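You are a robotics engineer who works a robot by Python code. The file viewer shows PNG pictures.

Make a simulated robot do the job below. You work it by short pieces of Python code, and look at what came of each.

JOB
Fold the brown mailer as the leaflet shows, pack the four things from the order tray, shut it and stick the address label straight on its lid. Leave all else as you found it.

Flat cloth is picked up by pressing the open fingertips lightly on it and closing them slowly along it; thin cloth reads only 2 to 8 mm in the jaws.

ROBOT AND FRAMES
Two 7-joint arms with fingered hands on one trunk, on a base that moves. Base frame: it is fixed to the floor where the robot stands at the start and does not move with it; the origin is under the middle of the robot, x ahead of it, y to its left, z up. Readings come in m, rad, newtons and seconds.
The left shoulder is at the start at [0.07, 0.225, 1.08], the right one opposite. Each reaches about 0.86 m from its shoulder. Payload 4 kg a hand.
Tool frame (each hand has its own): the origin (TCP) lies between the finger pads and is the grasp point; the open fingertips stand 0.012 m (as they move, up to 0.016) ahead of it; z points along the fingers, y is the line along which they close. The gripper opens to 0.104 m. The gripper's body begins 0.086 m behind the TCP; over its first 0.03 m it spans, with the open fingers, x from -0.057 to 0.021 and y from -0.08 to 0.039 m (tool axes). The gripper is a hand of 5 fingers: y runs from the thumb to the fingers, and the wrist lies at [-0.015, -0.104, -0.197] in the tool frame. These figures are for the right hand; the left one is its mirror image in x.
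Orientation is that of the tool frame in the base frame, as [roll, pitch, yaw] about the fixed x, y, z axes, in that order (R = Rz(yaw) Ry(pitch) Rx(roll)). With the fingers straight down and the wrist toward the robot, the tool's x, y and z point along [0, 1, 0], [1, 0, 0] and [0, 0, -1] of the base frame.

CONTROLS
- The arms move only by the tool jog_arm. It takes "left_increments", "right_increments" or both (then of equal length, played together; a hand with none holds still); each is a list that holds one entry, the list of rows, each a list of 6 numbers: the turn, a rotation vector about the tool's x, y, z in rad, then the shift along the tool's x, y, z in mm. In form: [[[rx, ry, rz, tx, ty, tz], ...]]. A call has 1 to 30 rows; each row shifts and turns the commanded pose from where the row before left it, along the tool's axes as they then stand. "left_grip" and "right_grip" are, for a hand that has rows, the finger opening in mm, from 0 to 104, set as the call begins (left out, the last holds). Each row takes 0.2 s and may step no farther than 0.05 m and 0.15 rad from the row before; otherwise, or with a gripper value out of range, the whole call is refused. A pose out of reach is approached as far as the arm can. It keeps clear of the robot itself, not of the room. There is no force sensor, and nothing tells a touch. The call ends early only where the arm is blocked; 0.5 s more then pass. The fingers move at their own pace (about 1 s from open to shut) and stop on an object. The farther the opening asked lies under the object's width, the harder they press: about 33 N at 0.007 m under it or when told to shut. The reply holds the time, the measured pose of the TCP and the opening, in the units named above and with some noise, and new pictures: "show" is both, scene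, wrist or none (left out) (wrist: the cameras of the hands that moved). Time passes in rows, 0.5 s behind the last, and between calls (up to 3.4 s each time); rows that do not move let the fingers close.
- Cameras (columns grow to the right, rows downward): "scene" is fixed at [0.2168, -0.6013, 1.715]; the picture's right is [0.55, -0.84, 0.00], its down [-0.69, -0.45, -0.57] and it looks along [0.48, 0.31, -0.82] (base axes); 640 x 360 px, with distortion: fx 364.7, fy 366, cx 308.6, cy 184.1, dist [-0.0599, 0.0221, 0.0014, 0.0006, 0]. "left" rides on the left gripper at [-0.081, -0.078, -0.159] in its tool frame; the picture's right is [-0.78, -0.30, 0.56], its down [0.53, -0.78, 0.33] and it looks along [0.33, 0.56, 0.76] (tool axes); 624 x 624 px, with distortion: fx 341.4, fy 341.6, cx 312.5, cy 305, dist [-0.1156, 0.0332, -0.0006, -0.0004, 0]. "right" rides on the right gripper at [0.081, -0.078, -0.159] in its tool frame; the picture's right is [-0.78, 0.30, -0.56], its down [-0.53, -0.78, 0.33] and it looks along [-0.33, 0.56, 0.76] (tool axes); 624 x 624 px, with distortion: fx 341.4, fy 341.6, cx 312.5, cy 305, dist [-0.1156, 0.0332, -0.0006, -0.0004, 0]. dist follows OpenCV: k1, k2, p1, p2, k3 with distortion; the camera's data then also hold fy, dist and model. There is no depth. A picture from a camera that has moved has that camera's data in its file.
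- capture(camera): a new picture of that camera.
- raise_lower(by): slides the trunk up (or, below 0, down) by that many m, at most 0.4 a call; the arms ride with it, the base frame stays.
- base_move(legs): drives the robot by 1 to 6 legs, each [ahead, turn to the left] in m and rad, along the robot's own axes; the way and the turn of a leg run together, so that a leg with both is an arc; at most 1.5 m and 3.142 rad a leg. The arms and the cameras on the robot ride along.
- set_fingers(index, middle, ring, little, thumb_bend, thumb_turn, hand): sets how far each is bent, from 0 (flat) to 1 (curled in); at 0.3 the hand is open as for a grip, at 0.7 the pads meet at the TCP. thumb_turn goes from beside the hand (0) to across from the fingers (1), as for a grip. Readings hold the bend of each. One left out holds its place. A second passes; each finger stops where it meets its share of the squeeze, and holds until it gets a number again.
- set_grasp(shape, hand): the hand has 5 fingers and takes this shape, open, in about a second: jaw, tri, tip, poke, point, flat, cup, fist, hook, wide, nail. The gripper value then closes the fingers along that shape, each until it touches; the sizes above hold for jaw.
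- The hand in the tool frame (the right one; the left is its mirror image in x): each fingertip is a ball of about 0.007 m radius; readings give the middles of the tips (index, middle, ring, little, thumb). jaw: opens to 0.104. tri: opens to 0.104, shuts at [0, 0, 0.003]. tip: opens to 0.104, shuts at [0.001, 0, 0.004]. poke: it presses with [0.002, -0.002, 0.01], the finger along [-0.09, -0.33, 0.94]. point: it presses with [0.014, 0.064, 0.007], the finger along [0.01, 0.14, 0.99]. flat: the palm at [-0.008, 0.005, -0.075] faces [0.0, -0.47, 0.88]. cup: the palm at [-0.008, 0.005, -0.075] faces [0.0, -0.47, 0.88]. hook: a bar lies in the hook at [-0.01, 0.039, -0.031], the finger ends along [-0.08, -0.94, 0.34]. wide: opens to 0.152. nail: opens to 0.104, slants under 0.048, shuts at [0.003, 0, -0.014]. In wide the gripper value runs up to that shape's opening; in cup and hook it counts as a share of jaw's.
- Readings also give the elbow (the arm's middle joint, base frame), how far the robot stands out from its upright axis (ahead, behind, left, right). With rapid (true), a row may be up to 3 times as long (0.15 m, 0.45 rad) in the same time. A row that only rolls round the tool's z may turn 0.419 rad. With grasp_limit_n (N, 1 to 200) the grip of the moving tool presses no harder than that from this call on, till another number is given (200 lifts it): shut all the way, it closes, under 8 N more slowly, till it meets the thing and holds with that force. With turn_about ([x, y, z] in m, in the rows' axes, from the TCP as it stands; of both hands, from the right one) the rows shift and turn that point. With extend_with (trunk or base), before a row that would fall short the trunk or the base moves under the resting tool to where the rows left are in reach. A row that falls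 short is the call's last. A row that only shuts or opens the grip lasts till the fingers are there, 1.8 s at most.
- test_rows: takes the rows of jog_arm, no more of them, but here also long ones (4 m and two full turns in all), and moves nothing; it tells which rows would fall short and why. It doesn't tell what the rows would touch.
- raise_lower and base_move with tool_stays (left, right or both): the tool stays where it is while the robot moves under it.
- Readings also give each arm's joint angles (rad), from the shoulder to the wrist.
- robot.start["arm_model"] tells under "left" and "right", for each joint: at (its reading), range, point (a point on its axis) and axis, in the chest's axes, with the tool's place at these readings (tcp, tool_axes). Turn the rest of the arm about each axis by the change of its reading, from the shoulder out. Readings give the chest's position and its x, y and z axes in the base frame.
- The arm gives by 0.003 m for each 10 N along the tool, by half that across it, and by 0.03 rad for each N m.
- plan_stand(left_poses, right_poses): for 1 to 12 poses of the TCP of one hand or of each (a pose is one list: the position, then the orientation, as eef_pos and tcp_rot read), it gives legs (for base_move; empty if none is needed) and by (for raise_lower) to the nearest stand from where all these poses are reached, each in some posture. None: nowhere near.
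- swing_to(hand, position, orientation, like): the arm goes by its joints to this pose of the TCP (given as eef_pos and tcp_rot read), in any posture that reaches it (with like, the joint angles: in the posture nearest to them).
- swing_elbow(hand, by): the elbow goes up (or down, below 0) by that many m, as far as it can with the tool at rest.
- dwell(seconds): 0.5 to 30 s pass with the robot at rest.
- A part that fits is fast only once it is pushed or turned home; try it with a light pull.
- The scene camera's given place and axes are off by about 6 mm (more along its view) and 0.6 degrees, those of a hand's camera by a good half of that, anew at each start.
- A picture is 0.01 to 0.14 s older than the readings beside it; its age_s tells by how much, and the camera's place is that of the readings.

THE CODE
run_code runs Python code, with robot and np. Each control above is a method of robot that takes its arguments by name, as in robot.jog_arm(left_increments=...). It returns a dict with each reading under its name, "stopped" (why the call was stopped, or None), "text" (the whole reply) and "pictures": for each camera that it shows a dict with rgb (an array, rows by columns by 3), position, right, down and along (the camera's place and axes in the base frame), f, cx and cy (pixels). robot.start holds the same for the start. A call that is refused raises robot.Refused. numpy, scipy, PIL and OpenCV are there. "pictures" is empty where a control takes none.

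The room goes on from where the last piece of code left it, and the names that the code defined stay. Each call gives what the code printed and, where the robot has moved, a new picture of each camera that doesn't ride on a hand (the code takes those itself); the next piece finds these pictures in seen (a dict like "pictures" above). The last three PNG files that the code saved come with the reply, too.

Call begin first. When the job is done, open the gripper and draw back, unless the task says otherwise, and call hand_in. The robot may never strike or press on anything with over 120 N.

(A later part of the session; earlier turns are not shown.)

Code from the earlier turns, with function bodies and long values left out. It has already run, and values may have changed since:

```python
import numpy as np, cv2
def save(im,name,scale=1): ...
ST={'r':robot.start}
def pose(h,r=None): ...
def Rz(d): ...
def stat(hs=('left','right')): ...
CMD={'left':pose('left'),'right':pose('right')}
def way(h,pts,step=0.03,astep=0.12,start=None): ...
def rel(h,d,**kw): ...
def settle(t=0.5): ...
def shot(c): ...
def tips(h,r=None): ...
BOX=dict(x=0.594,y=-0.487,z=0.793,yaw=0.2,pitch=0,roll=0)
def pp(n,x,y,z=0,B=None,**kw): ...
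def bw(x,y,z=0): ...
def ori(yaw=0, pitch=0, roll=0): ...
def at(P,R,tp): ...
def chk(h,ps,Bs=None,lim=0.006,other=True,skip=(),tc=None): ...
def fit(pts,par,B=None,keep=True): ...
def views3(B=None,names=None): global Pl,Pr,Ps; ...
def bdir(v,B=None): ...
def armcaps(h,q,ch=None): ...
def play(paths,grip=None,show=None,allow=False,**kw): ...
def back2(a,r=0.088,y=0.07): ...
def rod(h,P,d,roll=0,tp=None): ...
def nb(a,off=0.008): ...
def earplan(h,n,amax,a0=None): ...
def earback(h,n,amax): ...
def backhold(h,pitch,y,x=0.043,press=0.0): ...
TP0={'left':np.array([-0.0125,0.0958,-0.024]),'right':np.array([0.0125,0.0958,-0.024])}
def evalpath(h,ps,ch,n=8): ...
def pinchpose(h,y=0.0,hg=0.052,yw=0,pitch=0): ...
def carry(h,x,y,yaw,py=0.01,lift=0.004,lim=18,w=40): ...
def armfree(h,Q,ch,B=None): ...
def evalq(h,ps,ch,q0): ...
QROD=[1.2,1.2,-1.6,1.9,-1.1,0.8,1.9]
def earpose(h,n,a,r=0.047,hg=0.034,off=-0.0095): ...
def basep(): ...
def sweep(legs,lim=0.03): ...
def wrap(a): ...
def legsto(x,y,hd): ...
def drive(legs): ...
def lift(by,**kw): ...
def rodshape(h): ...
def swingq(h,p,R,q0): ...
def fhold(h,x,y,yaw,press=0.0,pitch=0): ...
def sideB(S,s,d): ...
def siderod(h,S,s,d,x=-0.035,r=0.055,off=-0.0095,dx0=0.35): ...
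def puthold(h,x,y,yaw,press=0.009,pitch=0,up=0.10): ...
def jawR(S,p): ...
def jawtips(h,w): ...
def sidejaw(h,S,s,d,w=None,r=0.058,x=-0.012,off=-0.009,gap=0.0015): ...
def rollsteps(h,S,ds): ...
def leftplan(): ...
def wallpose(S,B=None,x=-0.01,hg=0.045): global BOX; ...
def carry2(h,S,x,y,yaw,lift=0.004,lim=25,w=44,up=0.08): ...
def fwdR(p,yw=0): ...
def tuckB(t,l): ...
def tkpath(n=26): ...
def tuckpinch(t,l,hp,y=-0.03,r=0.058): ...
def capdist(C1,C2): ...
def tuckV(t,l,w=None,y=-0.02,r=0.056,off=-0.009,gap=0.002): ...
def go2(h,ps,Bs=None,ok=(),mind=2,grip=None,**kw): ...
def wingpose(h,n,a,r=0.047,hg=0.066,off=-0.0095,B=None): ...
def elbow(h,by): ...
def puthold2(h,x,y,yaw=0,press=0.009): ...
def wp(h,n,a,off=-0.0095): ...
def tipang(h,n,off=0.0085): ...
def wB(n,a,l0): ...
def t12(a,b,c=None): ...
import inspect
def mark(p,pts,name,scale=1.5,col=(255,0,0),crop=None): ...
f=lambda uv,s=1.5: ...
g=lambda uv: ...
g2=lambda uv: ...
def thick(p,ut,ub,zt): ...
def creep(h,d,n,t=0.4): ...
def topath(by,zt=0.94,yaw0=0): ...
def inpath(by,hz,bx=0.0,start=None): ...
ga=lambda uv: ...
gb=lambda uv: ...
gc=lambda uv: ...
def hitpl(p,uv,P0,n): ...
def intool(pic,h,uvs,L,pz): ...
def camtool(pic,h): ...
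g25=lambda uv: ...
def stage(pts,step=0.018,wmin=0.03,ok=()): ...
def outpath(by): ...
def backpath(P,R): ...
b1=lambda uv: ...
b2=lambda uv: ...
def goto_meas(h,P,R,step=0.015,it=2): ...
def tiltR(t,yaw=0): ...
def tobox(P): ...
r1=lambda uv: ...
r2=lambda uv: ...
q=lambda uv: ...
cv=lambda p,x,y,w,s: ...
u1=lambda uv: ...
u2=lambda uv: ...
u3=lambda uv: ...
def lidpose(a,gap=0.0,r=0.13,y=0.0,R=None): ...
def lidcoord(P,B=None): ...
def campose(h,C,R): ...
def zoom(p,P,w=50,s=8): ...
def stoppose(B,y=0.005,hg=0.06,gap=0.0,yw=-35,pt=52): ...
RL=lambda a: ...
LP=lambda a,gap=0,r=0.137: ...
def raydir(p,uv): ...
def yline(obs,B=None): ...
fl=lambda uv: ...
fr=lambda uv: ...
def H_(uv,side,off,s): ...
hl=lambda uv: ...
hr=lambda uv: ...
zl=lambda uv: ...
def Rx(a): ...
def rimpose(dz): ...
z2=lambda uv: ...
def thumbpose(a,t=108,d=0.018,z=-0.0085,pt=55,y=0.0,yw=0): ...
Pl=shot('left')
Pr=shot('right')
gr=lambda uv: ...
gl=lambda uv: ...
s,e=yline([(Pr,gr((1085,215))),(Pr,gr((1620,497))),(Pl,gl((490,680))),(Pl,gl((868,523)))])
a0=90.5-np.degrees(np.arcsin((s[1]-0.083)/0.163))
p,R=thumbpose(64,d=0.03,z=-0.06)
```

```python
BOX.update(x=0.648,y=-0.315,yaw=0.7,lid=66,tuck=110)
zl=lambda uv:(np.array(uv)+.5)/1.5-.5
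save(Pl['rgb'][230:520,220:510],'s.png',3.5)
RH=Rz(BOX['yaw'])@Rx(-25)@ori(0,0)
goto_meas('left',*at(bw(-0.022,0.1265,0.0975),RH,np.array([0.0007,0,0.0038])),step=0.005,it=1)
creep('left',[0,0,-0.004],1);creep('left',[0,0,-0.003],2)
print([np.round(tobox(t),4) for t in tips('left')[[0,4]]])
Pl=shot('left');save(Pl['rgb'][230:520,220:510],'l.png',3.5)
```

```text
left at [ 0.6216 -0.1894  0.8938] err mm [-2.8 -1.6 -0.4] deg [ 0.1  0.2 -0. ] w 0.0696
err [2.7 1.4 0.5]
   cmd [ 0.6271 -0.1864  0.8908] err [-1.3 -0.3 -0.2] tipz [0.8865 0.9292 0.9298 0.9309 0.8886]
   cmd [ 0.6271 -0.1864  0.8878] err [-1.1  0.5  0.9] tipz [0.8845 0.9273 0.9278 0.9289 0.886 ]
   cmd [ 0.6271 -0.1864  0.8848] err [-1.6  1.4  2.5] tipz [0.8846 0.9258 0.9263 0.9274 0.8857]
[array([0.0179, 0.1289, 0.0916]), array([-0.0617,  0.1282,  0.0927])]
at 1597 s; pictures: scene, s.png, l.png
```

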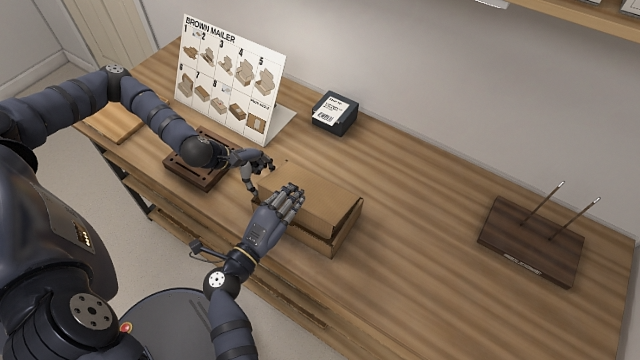

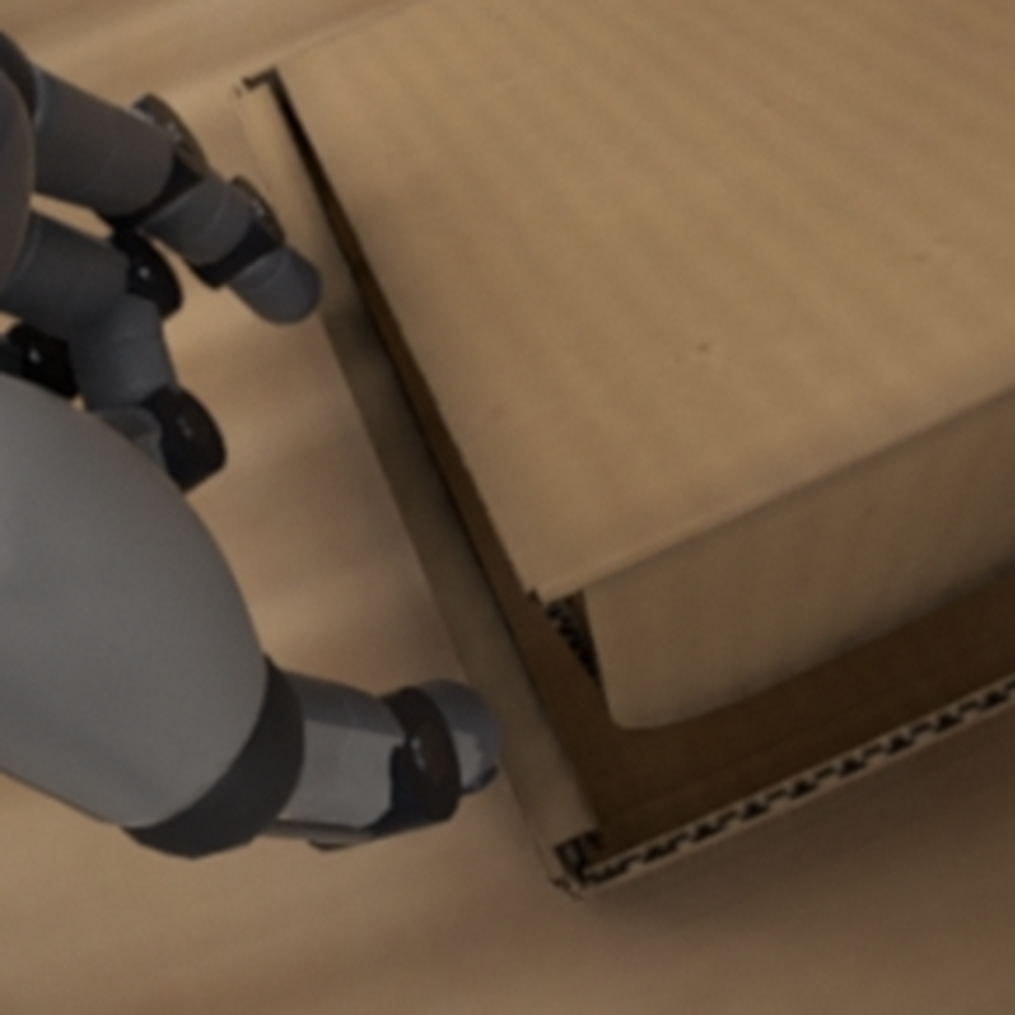

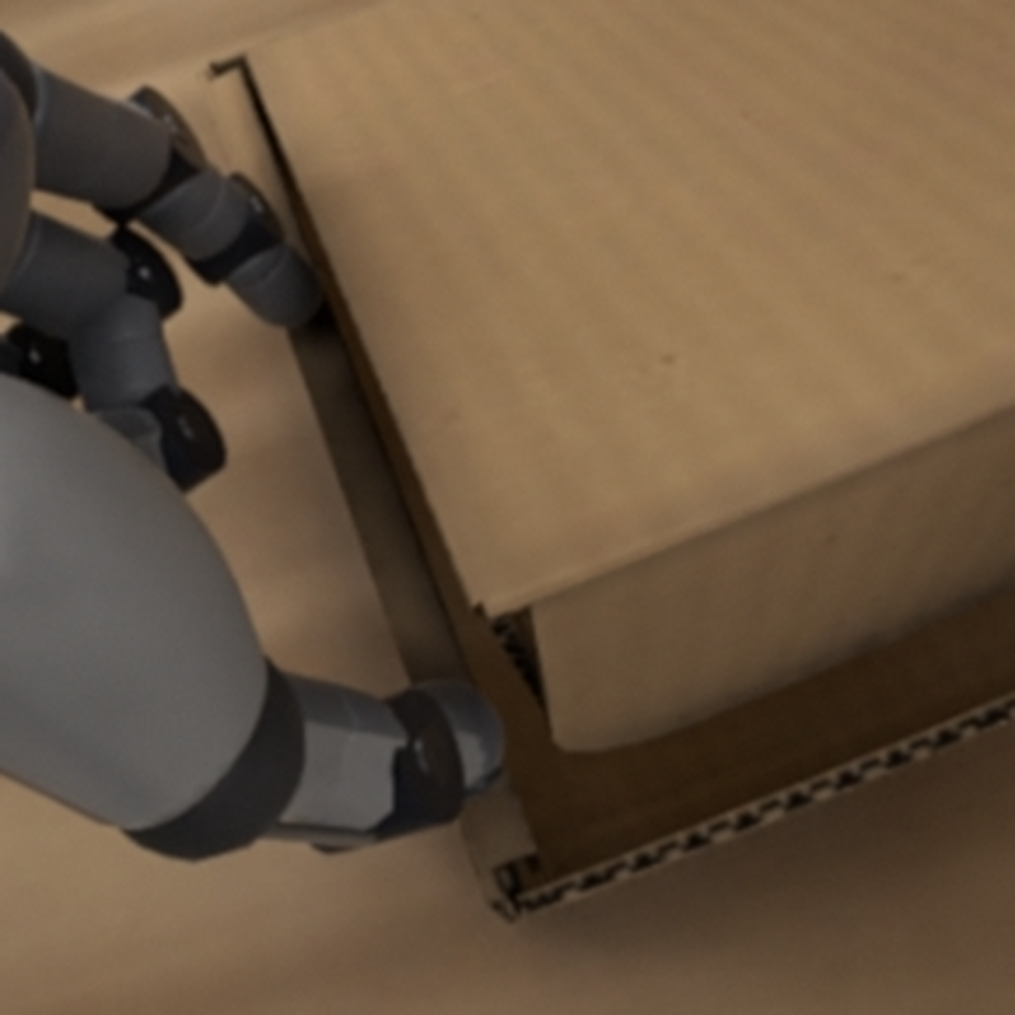

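```python
creep('left',[0,0,-0.0015],1)
D=0.042
go2('right',way('right',[thumbpose(66,t=110,d=D,z=-0.02,y=0.0,pt=60)],step=0.015));settle(0.5)
play({'right':way('right',[thumbpose(66,t=114,d=D,z=-0.0085,pt=60)],step=0.003)});settle(0.5)
print(np.round(tobox(tips('right')[4]),4),np.round((pose('right')[0]-CMD['right'][0])*1000,1))
play({'right':[thumbpose(a,t=np.interp(a,[42,66],[120,114]),d=D,z=-0.0085,pt=60) for a in np.arange(64.5,41,-1.5)]});settle(0.6)
print(np.round(tobox(tips('right')[4]),4),np.round((pose('right')[0]-CMD['right'][0])*1000,1),np.round((pose('left')[0]-CMD['left'][0])*1000,1))
BOX.update(lid=42,tuck=118);views3(BOX,None)
```

```text
left at [ 0.6252 -0.1854  0.8873] err mm [-1.9  1.   4. ] deg [-0.2 -0.1  0.1] w 0.0651
   cmd [ 0.6271 -0.1864  0.8833] err [-1.2 -1.3  4.4] tipz [0.8844 0.9261 0.9265 0.9276 0.8859]
right near: {}
right every row is in reach
[-0.0739 -0.0023  0.1092] [ 0.7 -2.2  1.3]
[-0.046  -0.0025  0.1689] [ 0.9 -2.2  1.3] [-1.3 -1.   1.7]
at 1607 s; pictures: scene, hands.png, scn.png
```

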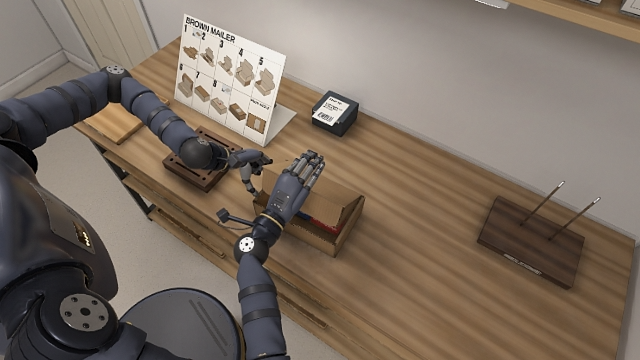

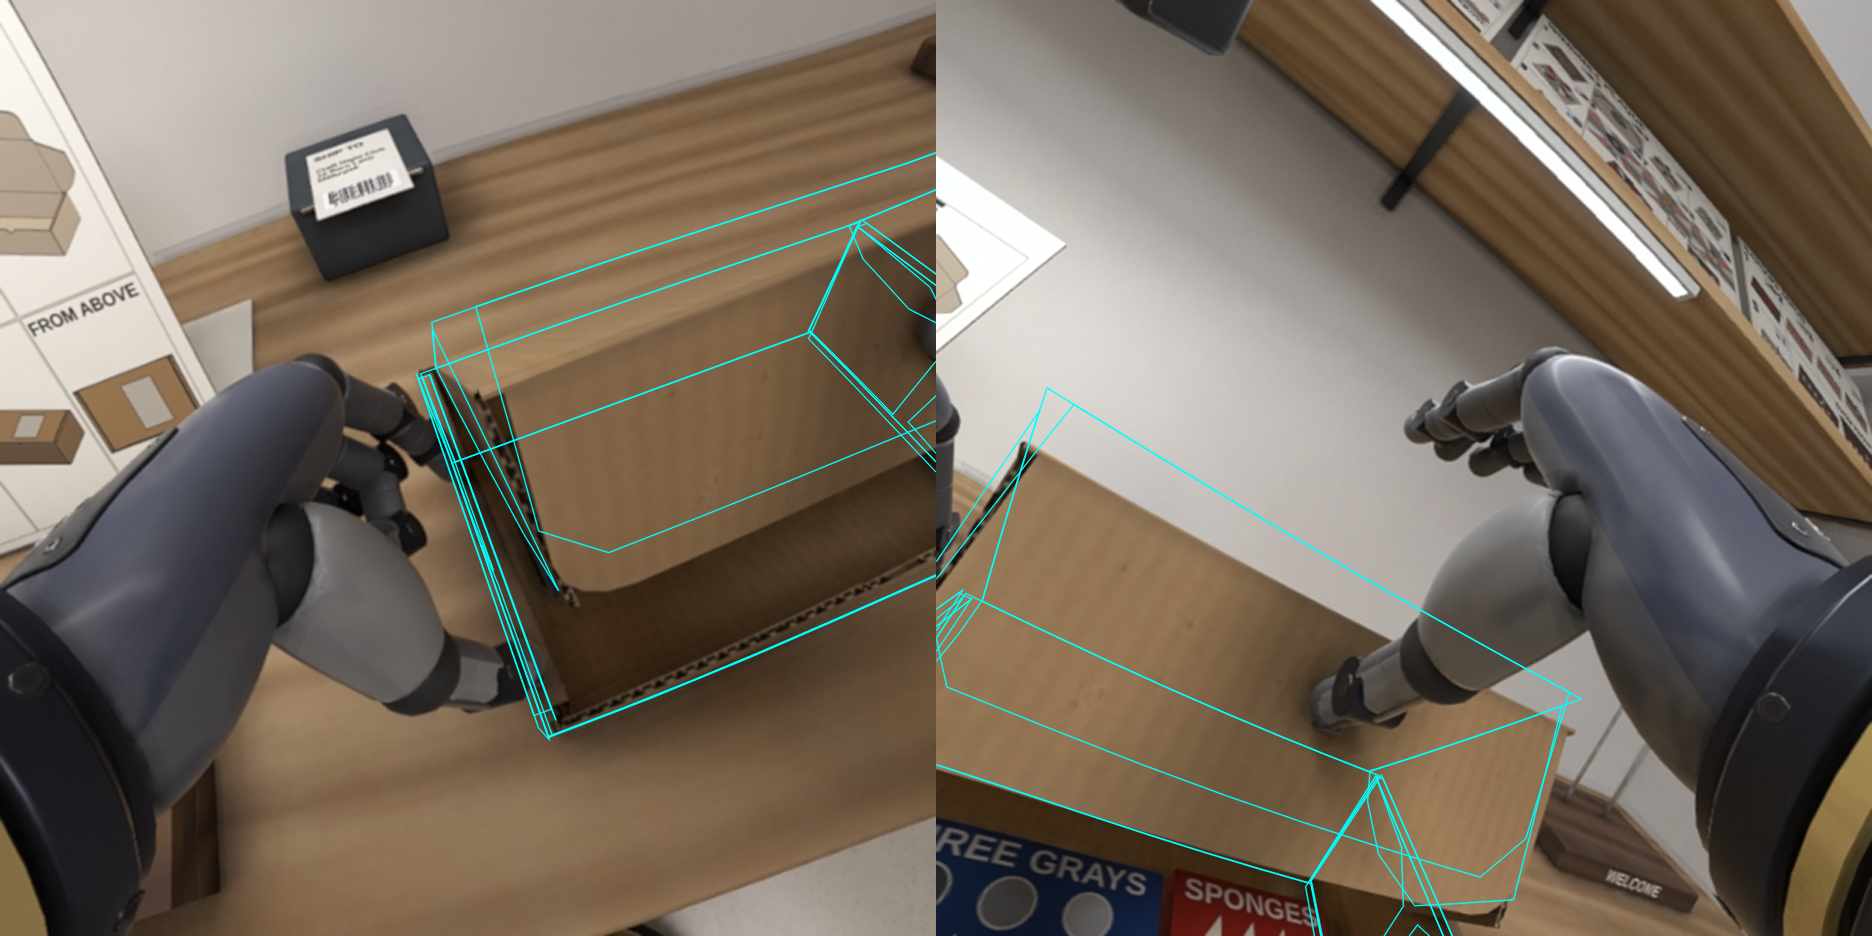

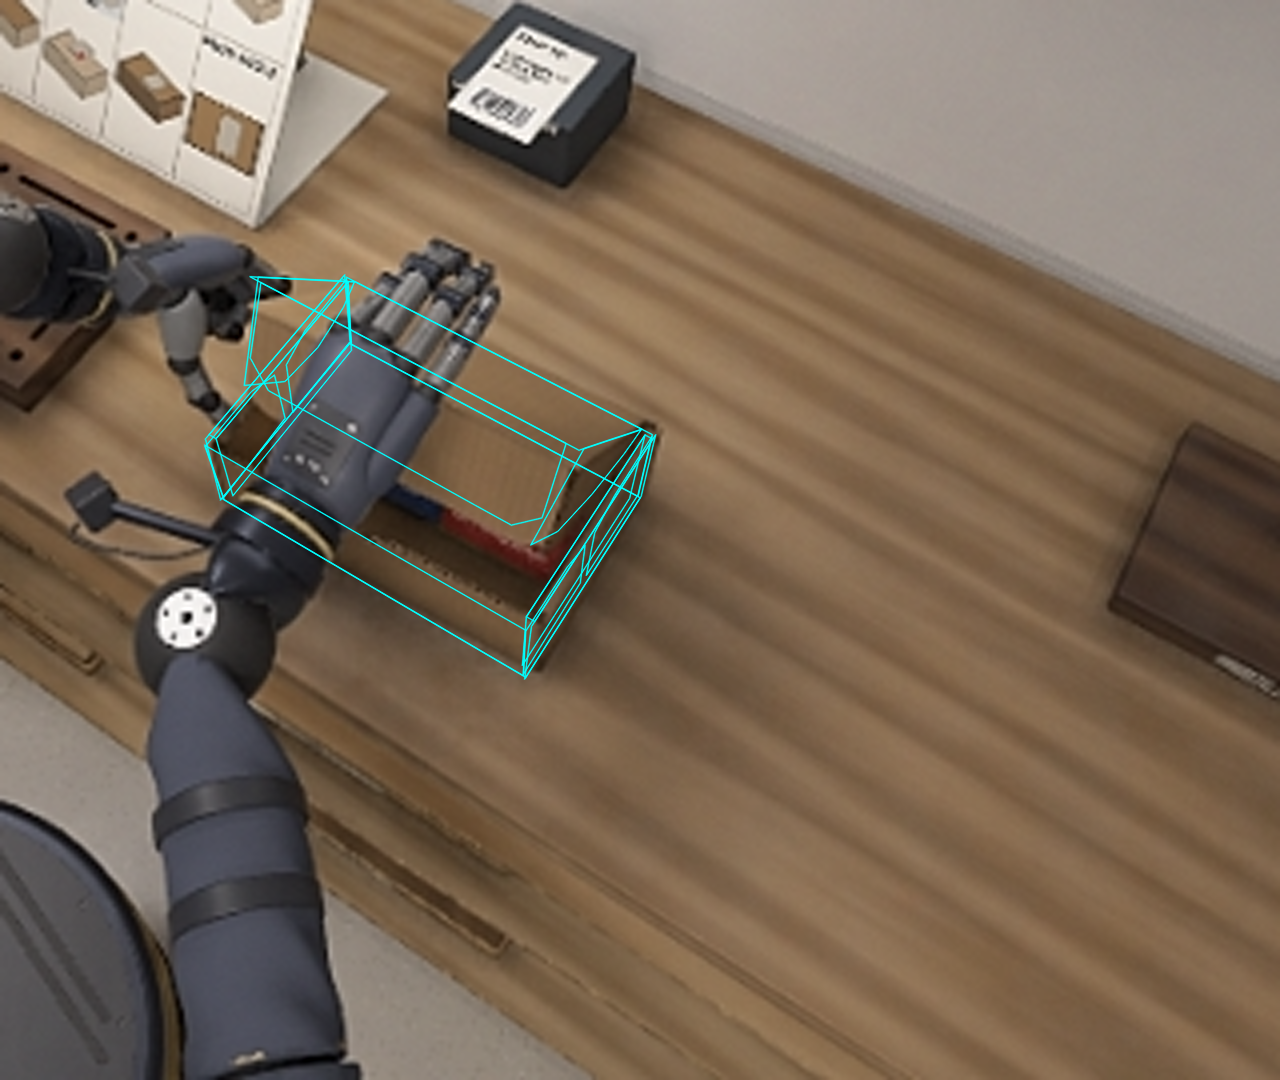

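```python
Pl0,Pr0=Pl,Pr
rel('right',[-0.02,0,0.006],step=0.004);rel('right',[-0.045,0,-0.025],step=0.012);settle(0.8)
BOX.update(lid=52,tuck=108,yaw=2.8,x=0.653,y=-0.3155);views3(BOX,None)
```

```text
at 1611 s; pictures: scene, hands.png, scn.png
```

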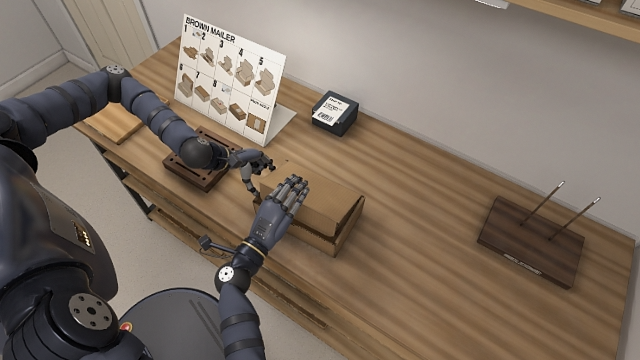

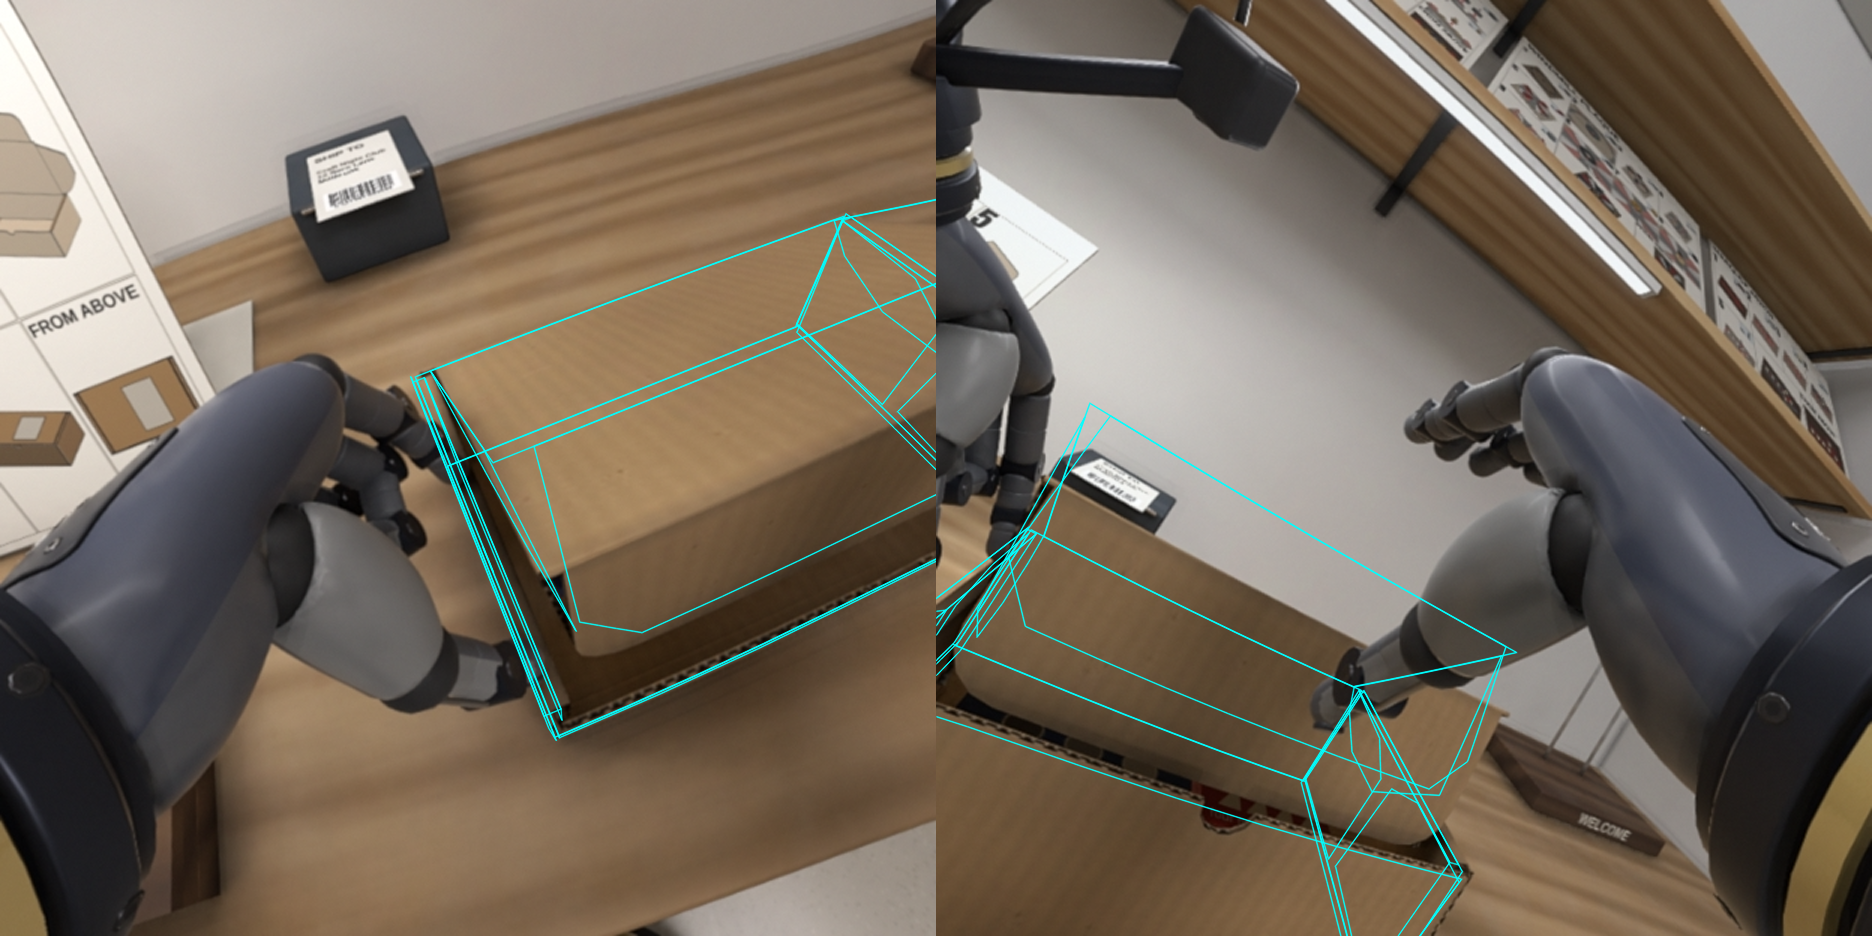

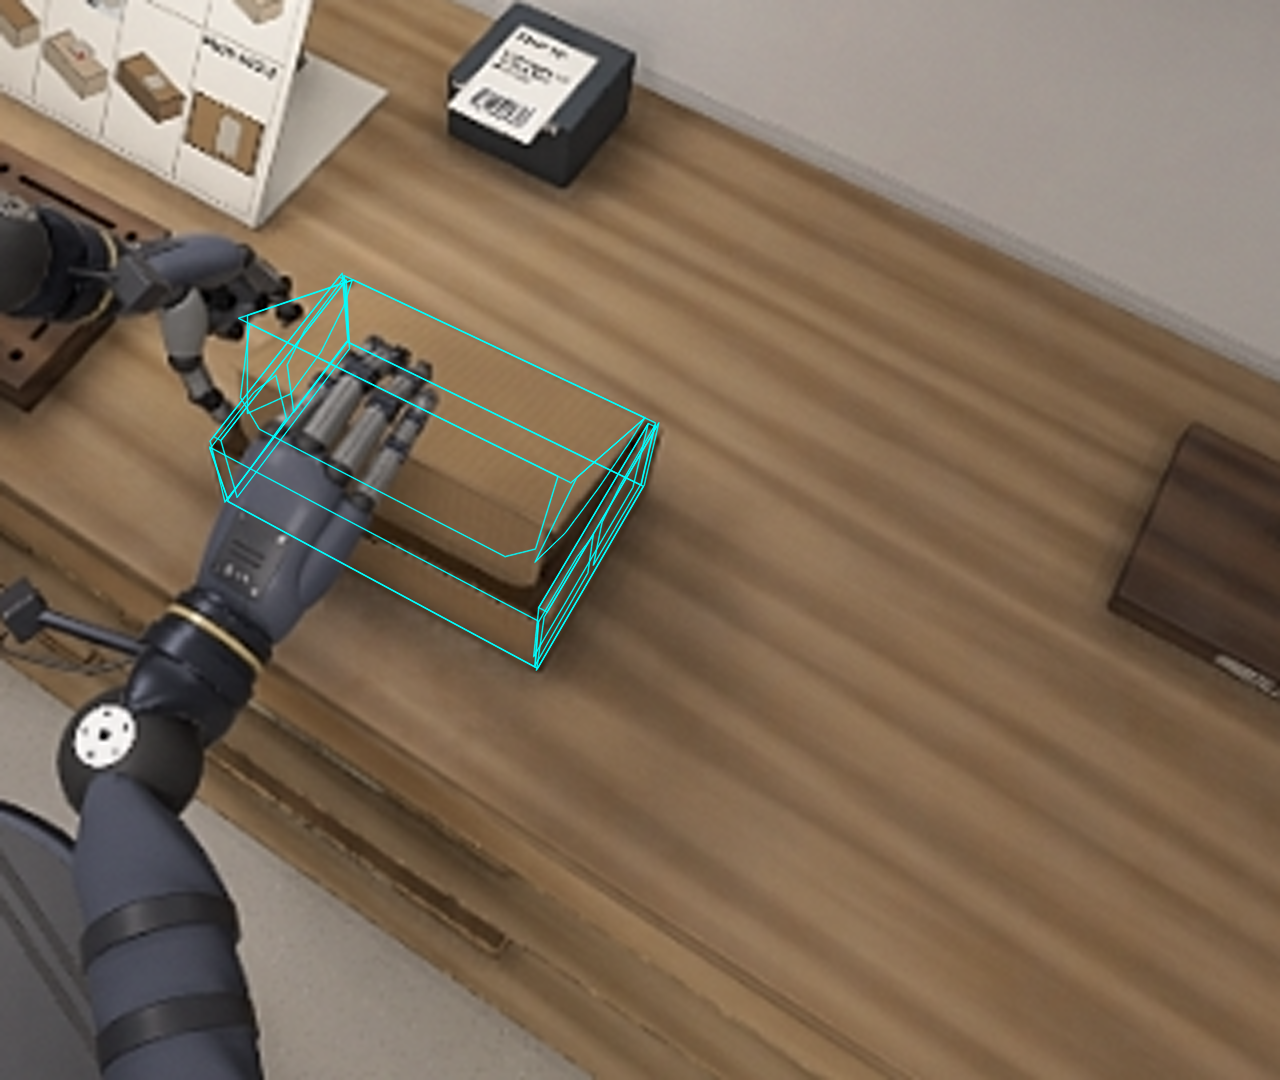

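```python
save(Pr['rgb'][420:624,0:380],'l.png',3.6);save(Pl['rgb'][260:520,330:624],'s.png',4)
```

```text
at 1611 s; pictures: l.png, s.png
```

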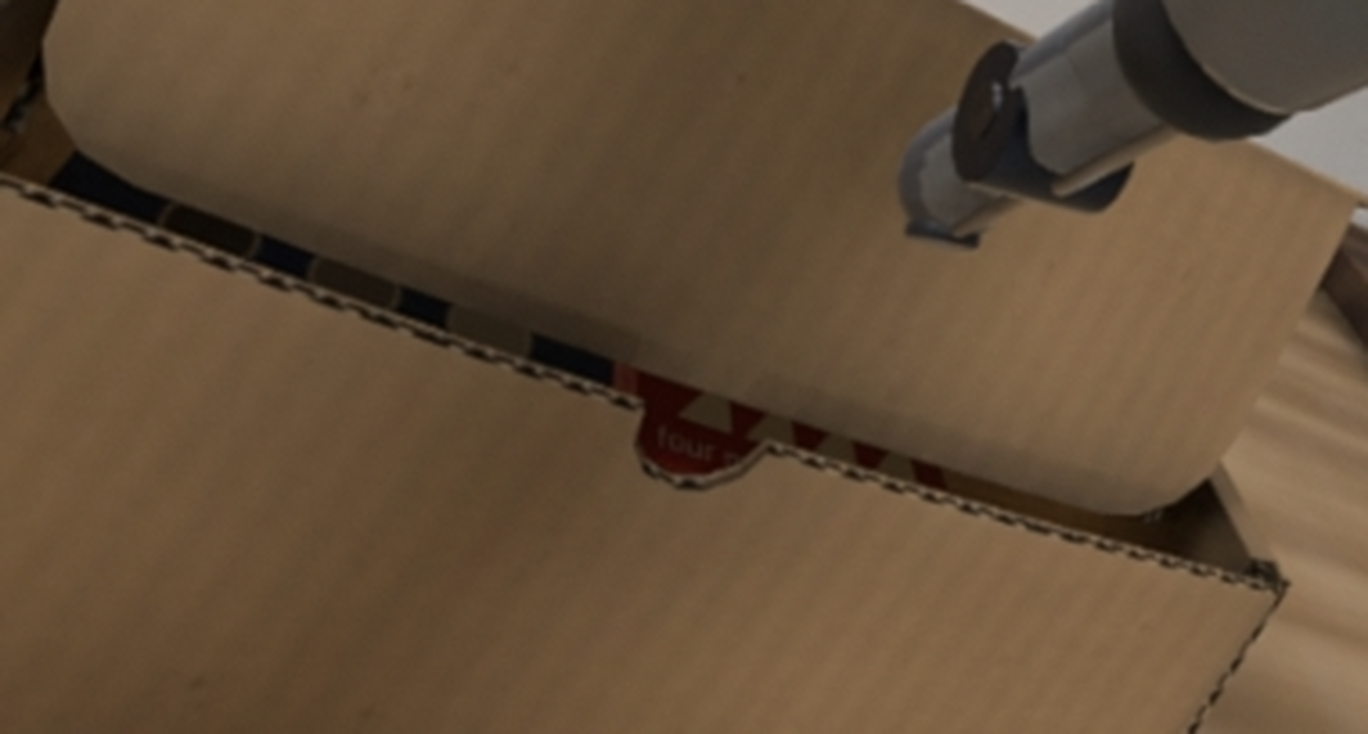

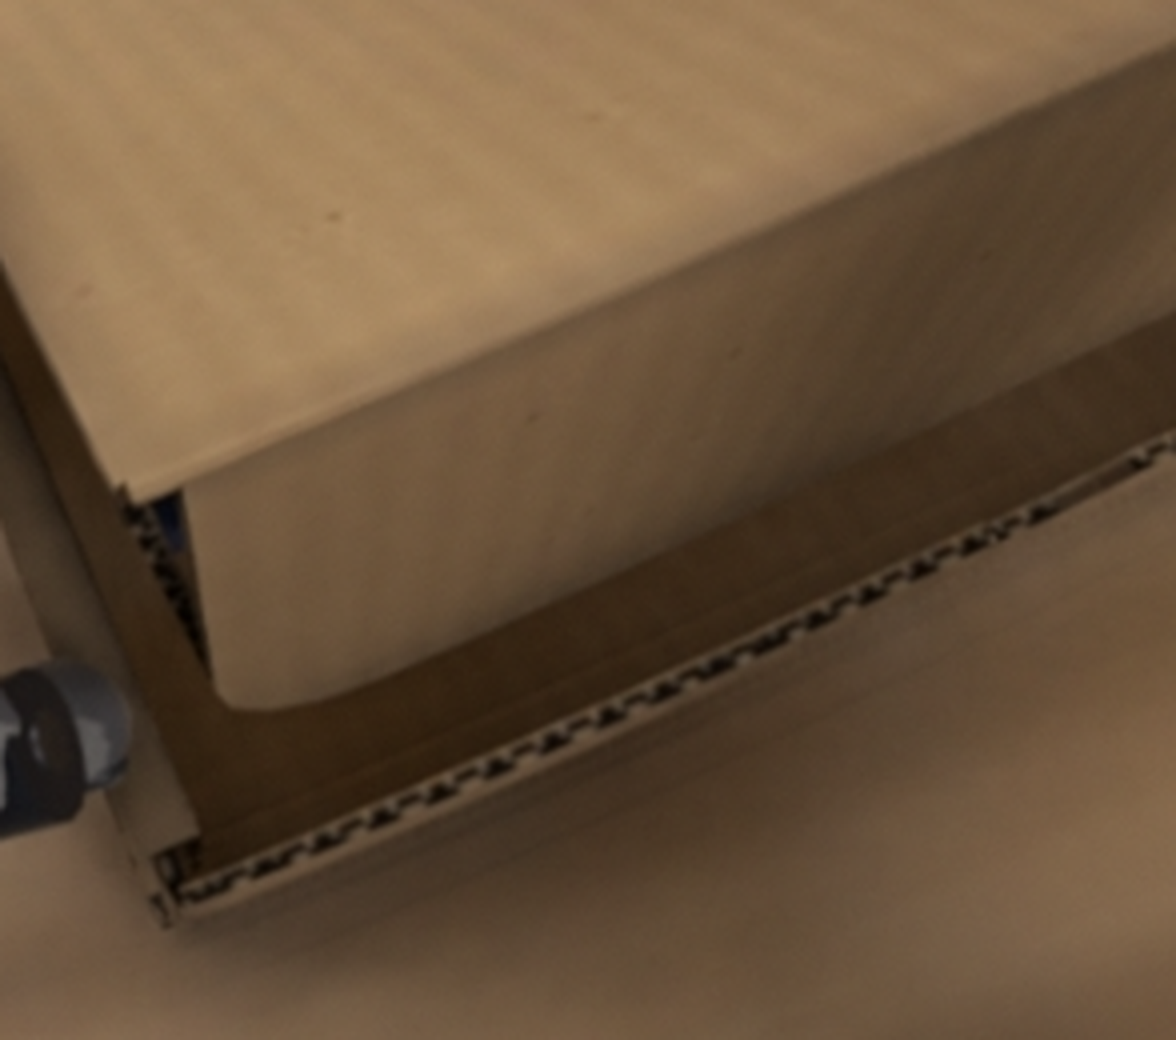

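```python
gr=lambda uv:(np.array(uv)+.5)/3.6-.5+[0,420];gl=lambda uv:(np.array(uv)+.5)/4-.5+[330,260]
hl=lambda uv:H_(uv,'l',[330,260],4);hr=lambda uv:H_(uv,'r',[0,420],3.6)
fit([('h',hl((165,925)),'sL',(-0.0845,0.211)),('h',hl((185,900)),'front',(-0.1645,0.1245)),('h',hr((1283,585)),'sR',(-0.0845,-0.211)),('h',hr((640,405)),'front',(-0.1645,0.013)),('h',hr((768,447)),'front',(-0.1645,-0.013)),
  ('h',hl((1050,505)),'front',(-0.1645,0.013)),('h',hl((125,495)),'lid',(0.326,0.1165)),('h',(1508,712),'lid',(0.326,-0.1165)),('h',(420,374),'sL',(0.0835,0.211))],['x','y','yaw','lid','front'],BOX,True)
print('tuck',yline([(Pr,gr((150,190))),(Pr,gr((630,362))),(Pr,gr((1090,508))),(Pl,gl((380,675))),(Pl,gl((1170,315)))]))
print('front',yline([(Pr,gr((10,185))),(Pr,gr((630,403))),(Pr,gr((1250,580))),(Pl,gl((200,895))),(Pl,gl((1040,512)))]))
nb=hitpl(Pr,gr((690,485)),pp('front',-0.16,0,0),bdir([1,0,0]));print('notch',np.round(tobox(nb),4))
```

```text
{'x': 0.6529, 'y': -0.3178, 'yaw': 2.8, 'lid': 62.6, 'front': 88.1} res [ 4.   1.   2.5  5.   0.8 19.1  5.1  2.1  3.7]
tuck (array([-0.0693,  0.0791]), array([-0.1,  0.2, -0.1,  0.7, -0.7]))
front (array([-0.0849,  0.0841]), array([ 0.1, -0.2,  0.1,  0.4, -0.4]))
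notch [-0.0841 -0.0045  0.073 ]
at 1611 s; pictures: none, as the robot has not moved
```

```python
fit([('h',hl((165,925)),'sL',(-0.0845,0.211)),('h',hl((185,900)),'front',(-0.1645,0.1245)),('h',hr((1283,585)),'sR',(-0.0845,-0.211)),('h',hr((640,405)),'front',(-0.1645,0.013)),('h',hr((768,447)),'front',(-0.1645,-0.013)),
  ('h',hl((125,495)),'lid',(0.326,0.1165)),('h',(1508,712),'lid',(0.326,-0.1165)),('h',(420,374),'sL',(0.0835,0.211))],['x','y','yaw','lid','front'],BOX,True)
BOX['tuck']=111;print(np.round(tobox(pp('tuck',0.4035,0,0)),4))
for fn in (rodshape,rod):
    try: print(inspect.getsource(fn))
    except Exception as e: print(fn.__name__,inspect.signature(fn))
print(TP0,QROD)
rel('left',[0,0.004,0.012],step=0.004)
go2('left',way('left',[(np.array([0.60,-0.10,0.95]),ori(-10,10)),(np.array([0.55,-0.06,0.96]),ori(-30,25))],astep=0.1),ok=('wL','lid','sL','bL','iL'));settle(0.5)
rodshape('left');settle(1.0)
print(np.round(ST['r']['left_fingertips'],4).tolist())
p,R=rod('left',np.array([0.6,-0.3,0.9]),np.array([1.,0,0]));print(np.round(p,3),np.round(R,2))
```

```text
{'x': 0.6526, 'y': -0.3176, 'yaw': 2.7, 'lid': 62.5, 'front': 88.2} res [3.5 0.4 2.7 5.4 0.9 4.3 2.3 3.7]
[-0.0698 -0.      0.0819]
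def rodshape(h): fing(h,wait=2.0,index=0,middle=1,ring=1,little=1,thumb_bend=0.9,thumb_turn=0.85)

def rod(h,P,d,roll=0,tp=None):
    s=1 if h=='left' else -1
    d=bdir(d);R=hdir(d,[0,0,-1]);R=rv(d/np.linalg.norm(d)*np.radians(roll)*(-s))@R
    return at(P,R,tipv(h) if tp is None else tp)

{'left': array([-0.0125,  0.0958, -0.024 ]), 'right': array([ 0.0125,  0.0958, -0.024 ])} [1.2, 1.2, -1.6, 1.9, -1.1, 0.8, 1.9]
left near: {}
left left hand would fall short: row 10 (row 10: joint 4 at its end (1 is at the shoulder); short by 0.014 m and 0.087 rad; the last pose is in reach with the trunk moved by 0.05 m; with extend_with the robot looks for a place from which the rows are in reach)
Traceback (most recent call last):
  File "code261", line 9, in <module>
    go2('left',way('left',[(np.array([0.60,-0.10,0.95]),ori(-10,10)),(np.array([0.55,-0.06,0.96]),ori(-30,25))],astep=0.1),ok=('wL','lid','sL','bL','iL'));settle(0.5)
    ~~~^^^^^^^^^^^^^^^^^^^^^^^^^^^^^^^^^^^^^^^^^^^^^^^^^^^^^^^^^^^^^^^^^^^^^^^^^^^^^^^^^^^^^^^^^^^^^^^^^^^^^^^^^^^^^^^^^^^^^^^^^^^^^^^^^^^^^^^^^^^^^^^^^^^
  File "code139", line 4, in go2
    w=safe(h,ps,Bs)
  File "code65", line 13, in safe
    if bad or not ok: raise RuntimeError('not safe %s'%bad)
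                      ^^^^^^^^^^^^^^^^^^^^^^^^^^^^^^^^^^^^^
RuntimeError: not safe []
at 1612 s; pictures: scene
```

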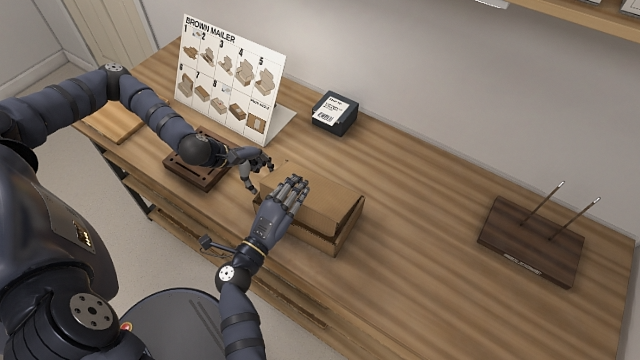

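```python
import inspect
print(BOX)
print(stat() if 'stat' in globals() else None)
for h in ('left','right'):
    print(h, pose(h))
views3(BOX,None)
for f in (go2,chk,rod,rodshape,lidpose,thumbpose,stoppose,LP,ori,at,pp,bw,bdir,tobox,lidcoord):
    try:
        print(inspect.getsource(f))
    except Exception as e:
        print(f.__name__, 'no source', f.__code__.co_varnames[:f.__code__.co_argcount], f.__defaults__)
```

```text
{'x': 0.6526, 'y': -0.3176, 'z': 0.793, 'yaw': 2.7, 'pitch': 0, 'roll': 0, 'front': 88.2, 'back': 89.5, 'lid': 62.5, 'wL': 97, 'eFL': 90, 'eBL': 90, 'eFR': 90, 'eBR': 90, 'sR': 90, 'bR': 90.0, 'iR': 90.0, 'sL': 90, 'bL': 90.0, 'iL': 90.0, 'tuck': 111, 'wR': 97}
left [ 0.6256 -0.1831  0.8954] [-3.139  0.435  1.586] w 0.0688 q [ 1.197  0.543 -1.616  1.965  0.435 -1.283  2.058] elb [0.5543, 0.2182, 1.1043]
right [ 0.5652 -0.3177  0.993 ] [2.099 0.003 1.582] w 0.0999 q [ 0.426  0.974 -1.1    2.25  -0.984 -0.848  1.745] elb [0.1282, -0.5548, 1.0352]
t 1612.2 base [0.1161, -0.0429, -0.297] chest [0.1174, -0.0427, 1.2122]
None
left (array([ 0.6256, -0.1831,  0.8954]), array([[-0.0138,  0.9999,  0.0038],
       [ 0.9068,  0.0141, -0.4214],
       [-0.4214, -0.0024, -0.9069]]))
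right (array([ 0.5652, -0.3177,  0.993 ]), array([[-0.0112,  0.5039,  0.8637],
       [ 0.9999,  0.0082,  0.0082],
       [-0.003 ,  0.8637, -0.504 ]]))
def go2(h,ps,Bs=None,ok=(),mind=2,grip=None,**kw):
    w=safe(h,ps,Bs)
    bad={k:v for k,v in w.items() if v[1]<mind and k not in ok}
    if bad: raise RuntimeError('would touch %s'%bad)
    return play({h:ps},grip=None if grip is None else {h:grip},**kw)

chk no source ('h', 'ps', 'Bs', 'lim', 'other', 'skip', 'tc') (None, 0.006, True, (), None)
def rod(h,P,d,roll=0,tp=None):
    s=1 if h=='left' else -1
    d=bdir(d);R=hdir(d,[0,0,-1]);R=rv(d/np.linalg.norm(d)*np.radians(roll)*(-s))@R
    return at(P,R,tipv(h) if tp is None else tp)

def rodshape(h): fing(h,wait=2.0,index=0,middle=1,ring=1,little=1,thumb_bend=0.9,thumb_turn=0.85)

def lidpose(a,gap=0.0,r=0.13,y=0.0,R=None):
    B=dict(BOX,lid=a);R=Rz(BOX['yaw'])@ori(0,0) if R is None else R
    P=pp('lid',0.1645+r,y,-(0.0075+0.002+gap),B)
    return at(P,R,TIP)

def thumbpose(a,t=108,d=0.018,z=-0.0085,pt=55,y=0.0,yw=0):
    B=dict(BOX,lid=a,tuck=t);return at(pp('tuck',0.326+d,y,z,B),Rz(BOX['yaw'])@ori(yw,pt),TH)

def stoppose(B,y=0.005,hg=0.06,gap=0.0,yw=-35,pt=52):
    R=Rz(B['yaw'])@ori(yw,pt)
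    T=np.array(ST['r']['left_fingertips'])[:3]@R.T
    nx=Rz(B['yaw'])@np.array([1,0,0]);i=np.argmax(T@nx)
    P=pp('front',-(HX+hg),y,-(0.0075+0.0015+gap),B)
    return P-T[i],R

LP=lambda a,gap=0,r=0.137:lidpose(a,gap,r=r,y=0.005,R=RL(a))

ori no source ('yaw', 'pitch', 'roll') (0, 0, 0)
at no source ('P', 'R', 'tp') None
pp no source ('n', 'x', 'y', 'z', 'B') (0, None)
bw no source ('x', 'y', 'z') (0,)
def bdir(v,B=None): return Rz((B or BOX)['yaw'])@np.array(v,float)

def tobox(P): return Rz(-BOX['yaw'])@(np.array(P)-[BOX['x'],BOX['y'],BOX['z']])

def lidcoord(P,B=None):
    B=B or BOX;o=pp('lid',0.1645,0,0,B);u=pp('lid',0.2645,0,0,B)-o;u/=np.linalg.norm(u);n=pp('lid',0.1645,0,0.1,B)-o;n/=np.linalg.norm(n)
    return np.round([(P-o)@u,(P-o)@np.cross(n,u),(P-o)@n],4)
at 1612 s; pictures: hands.png, scn.png
```

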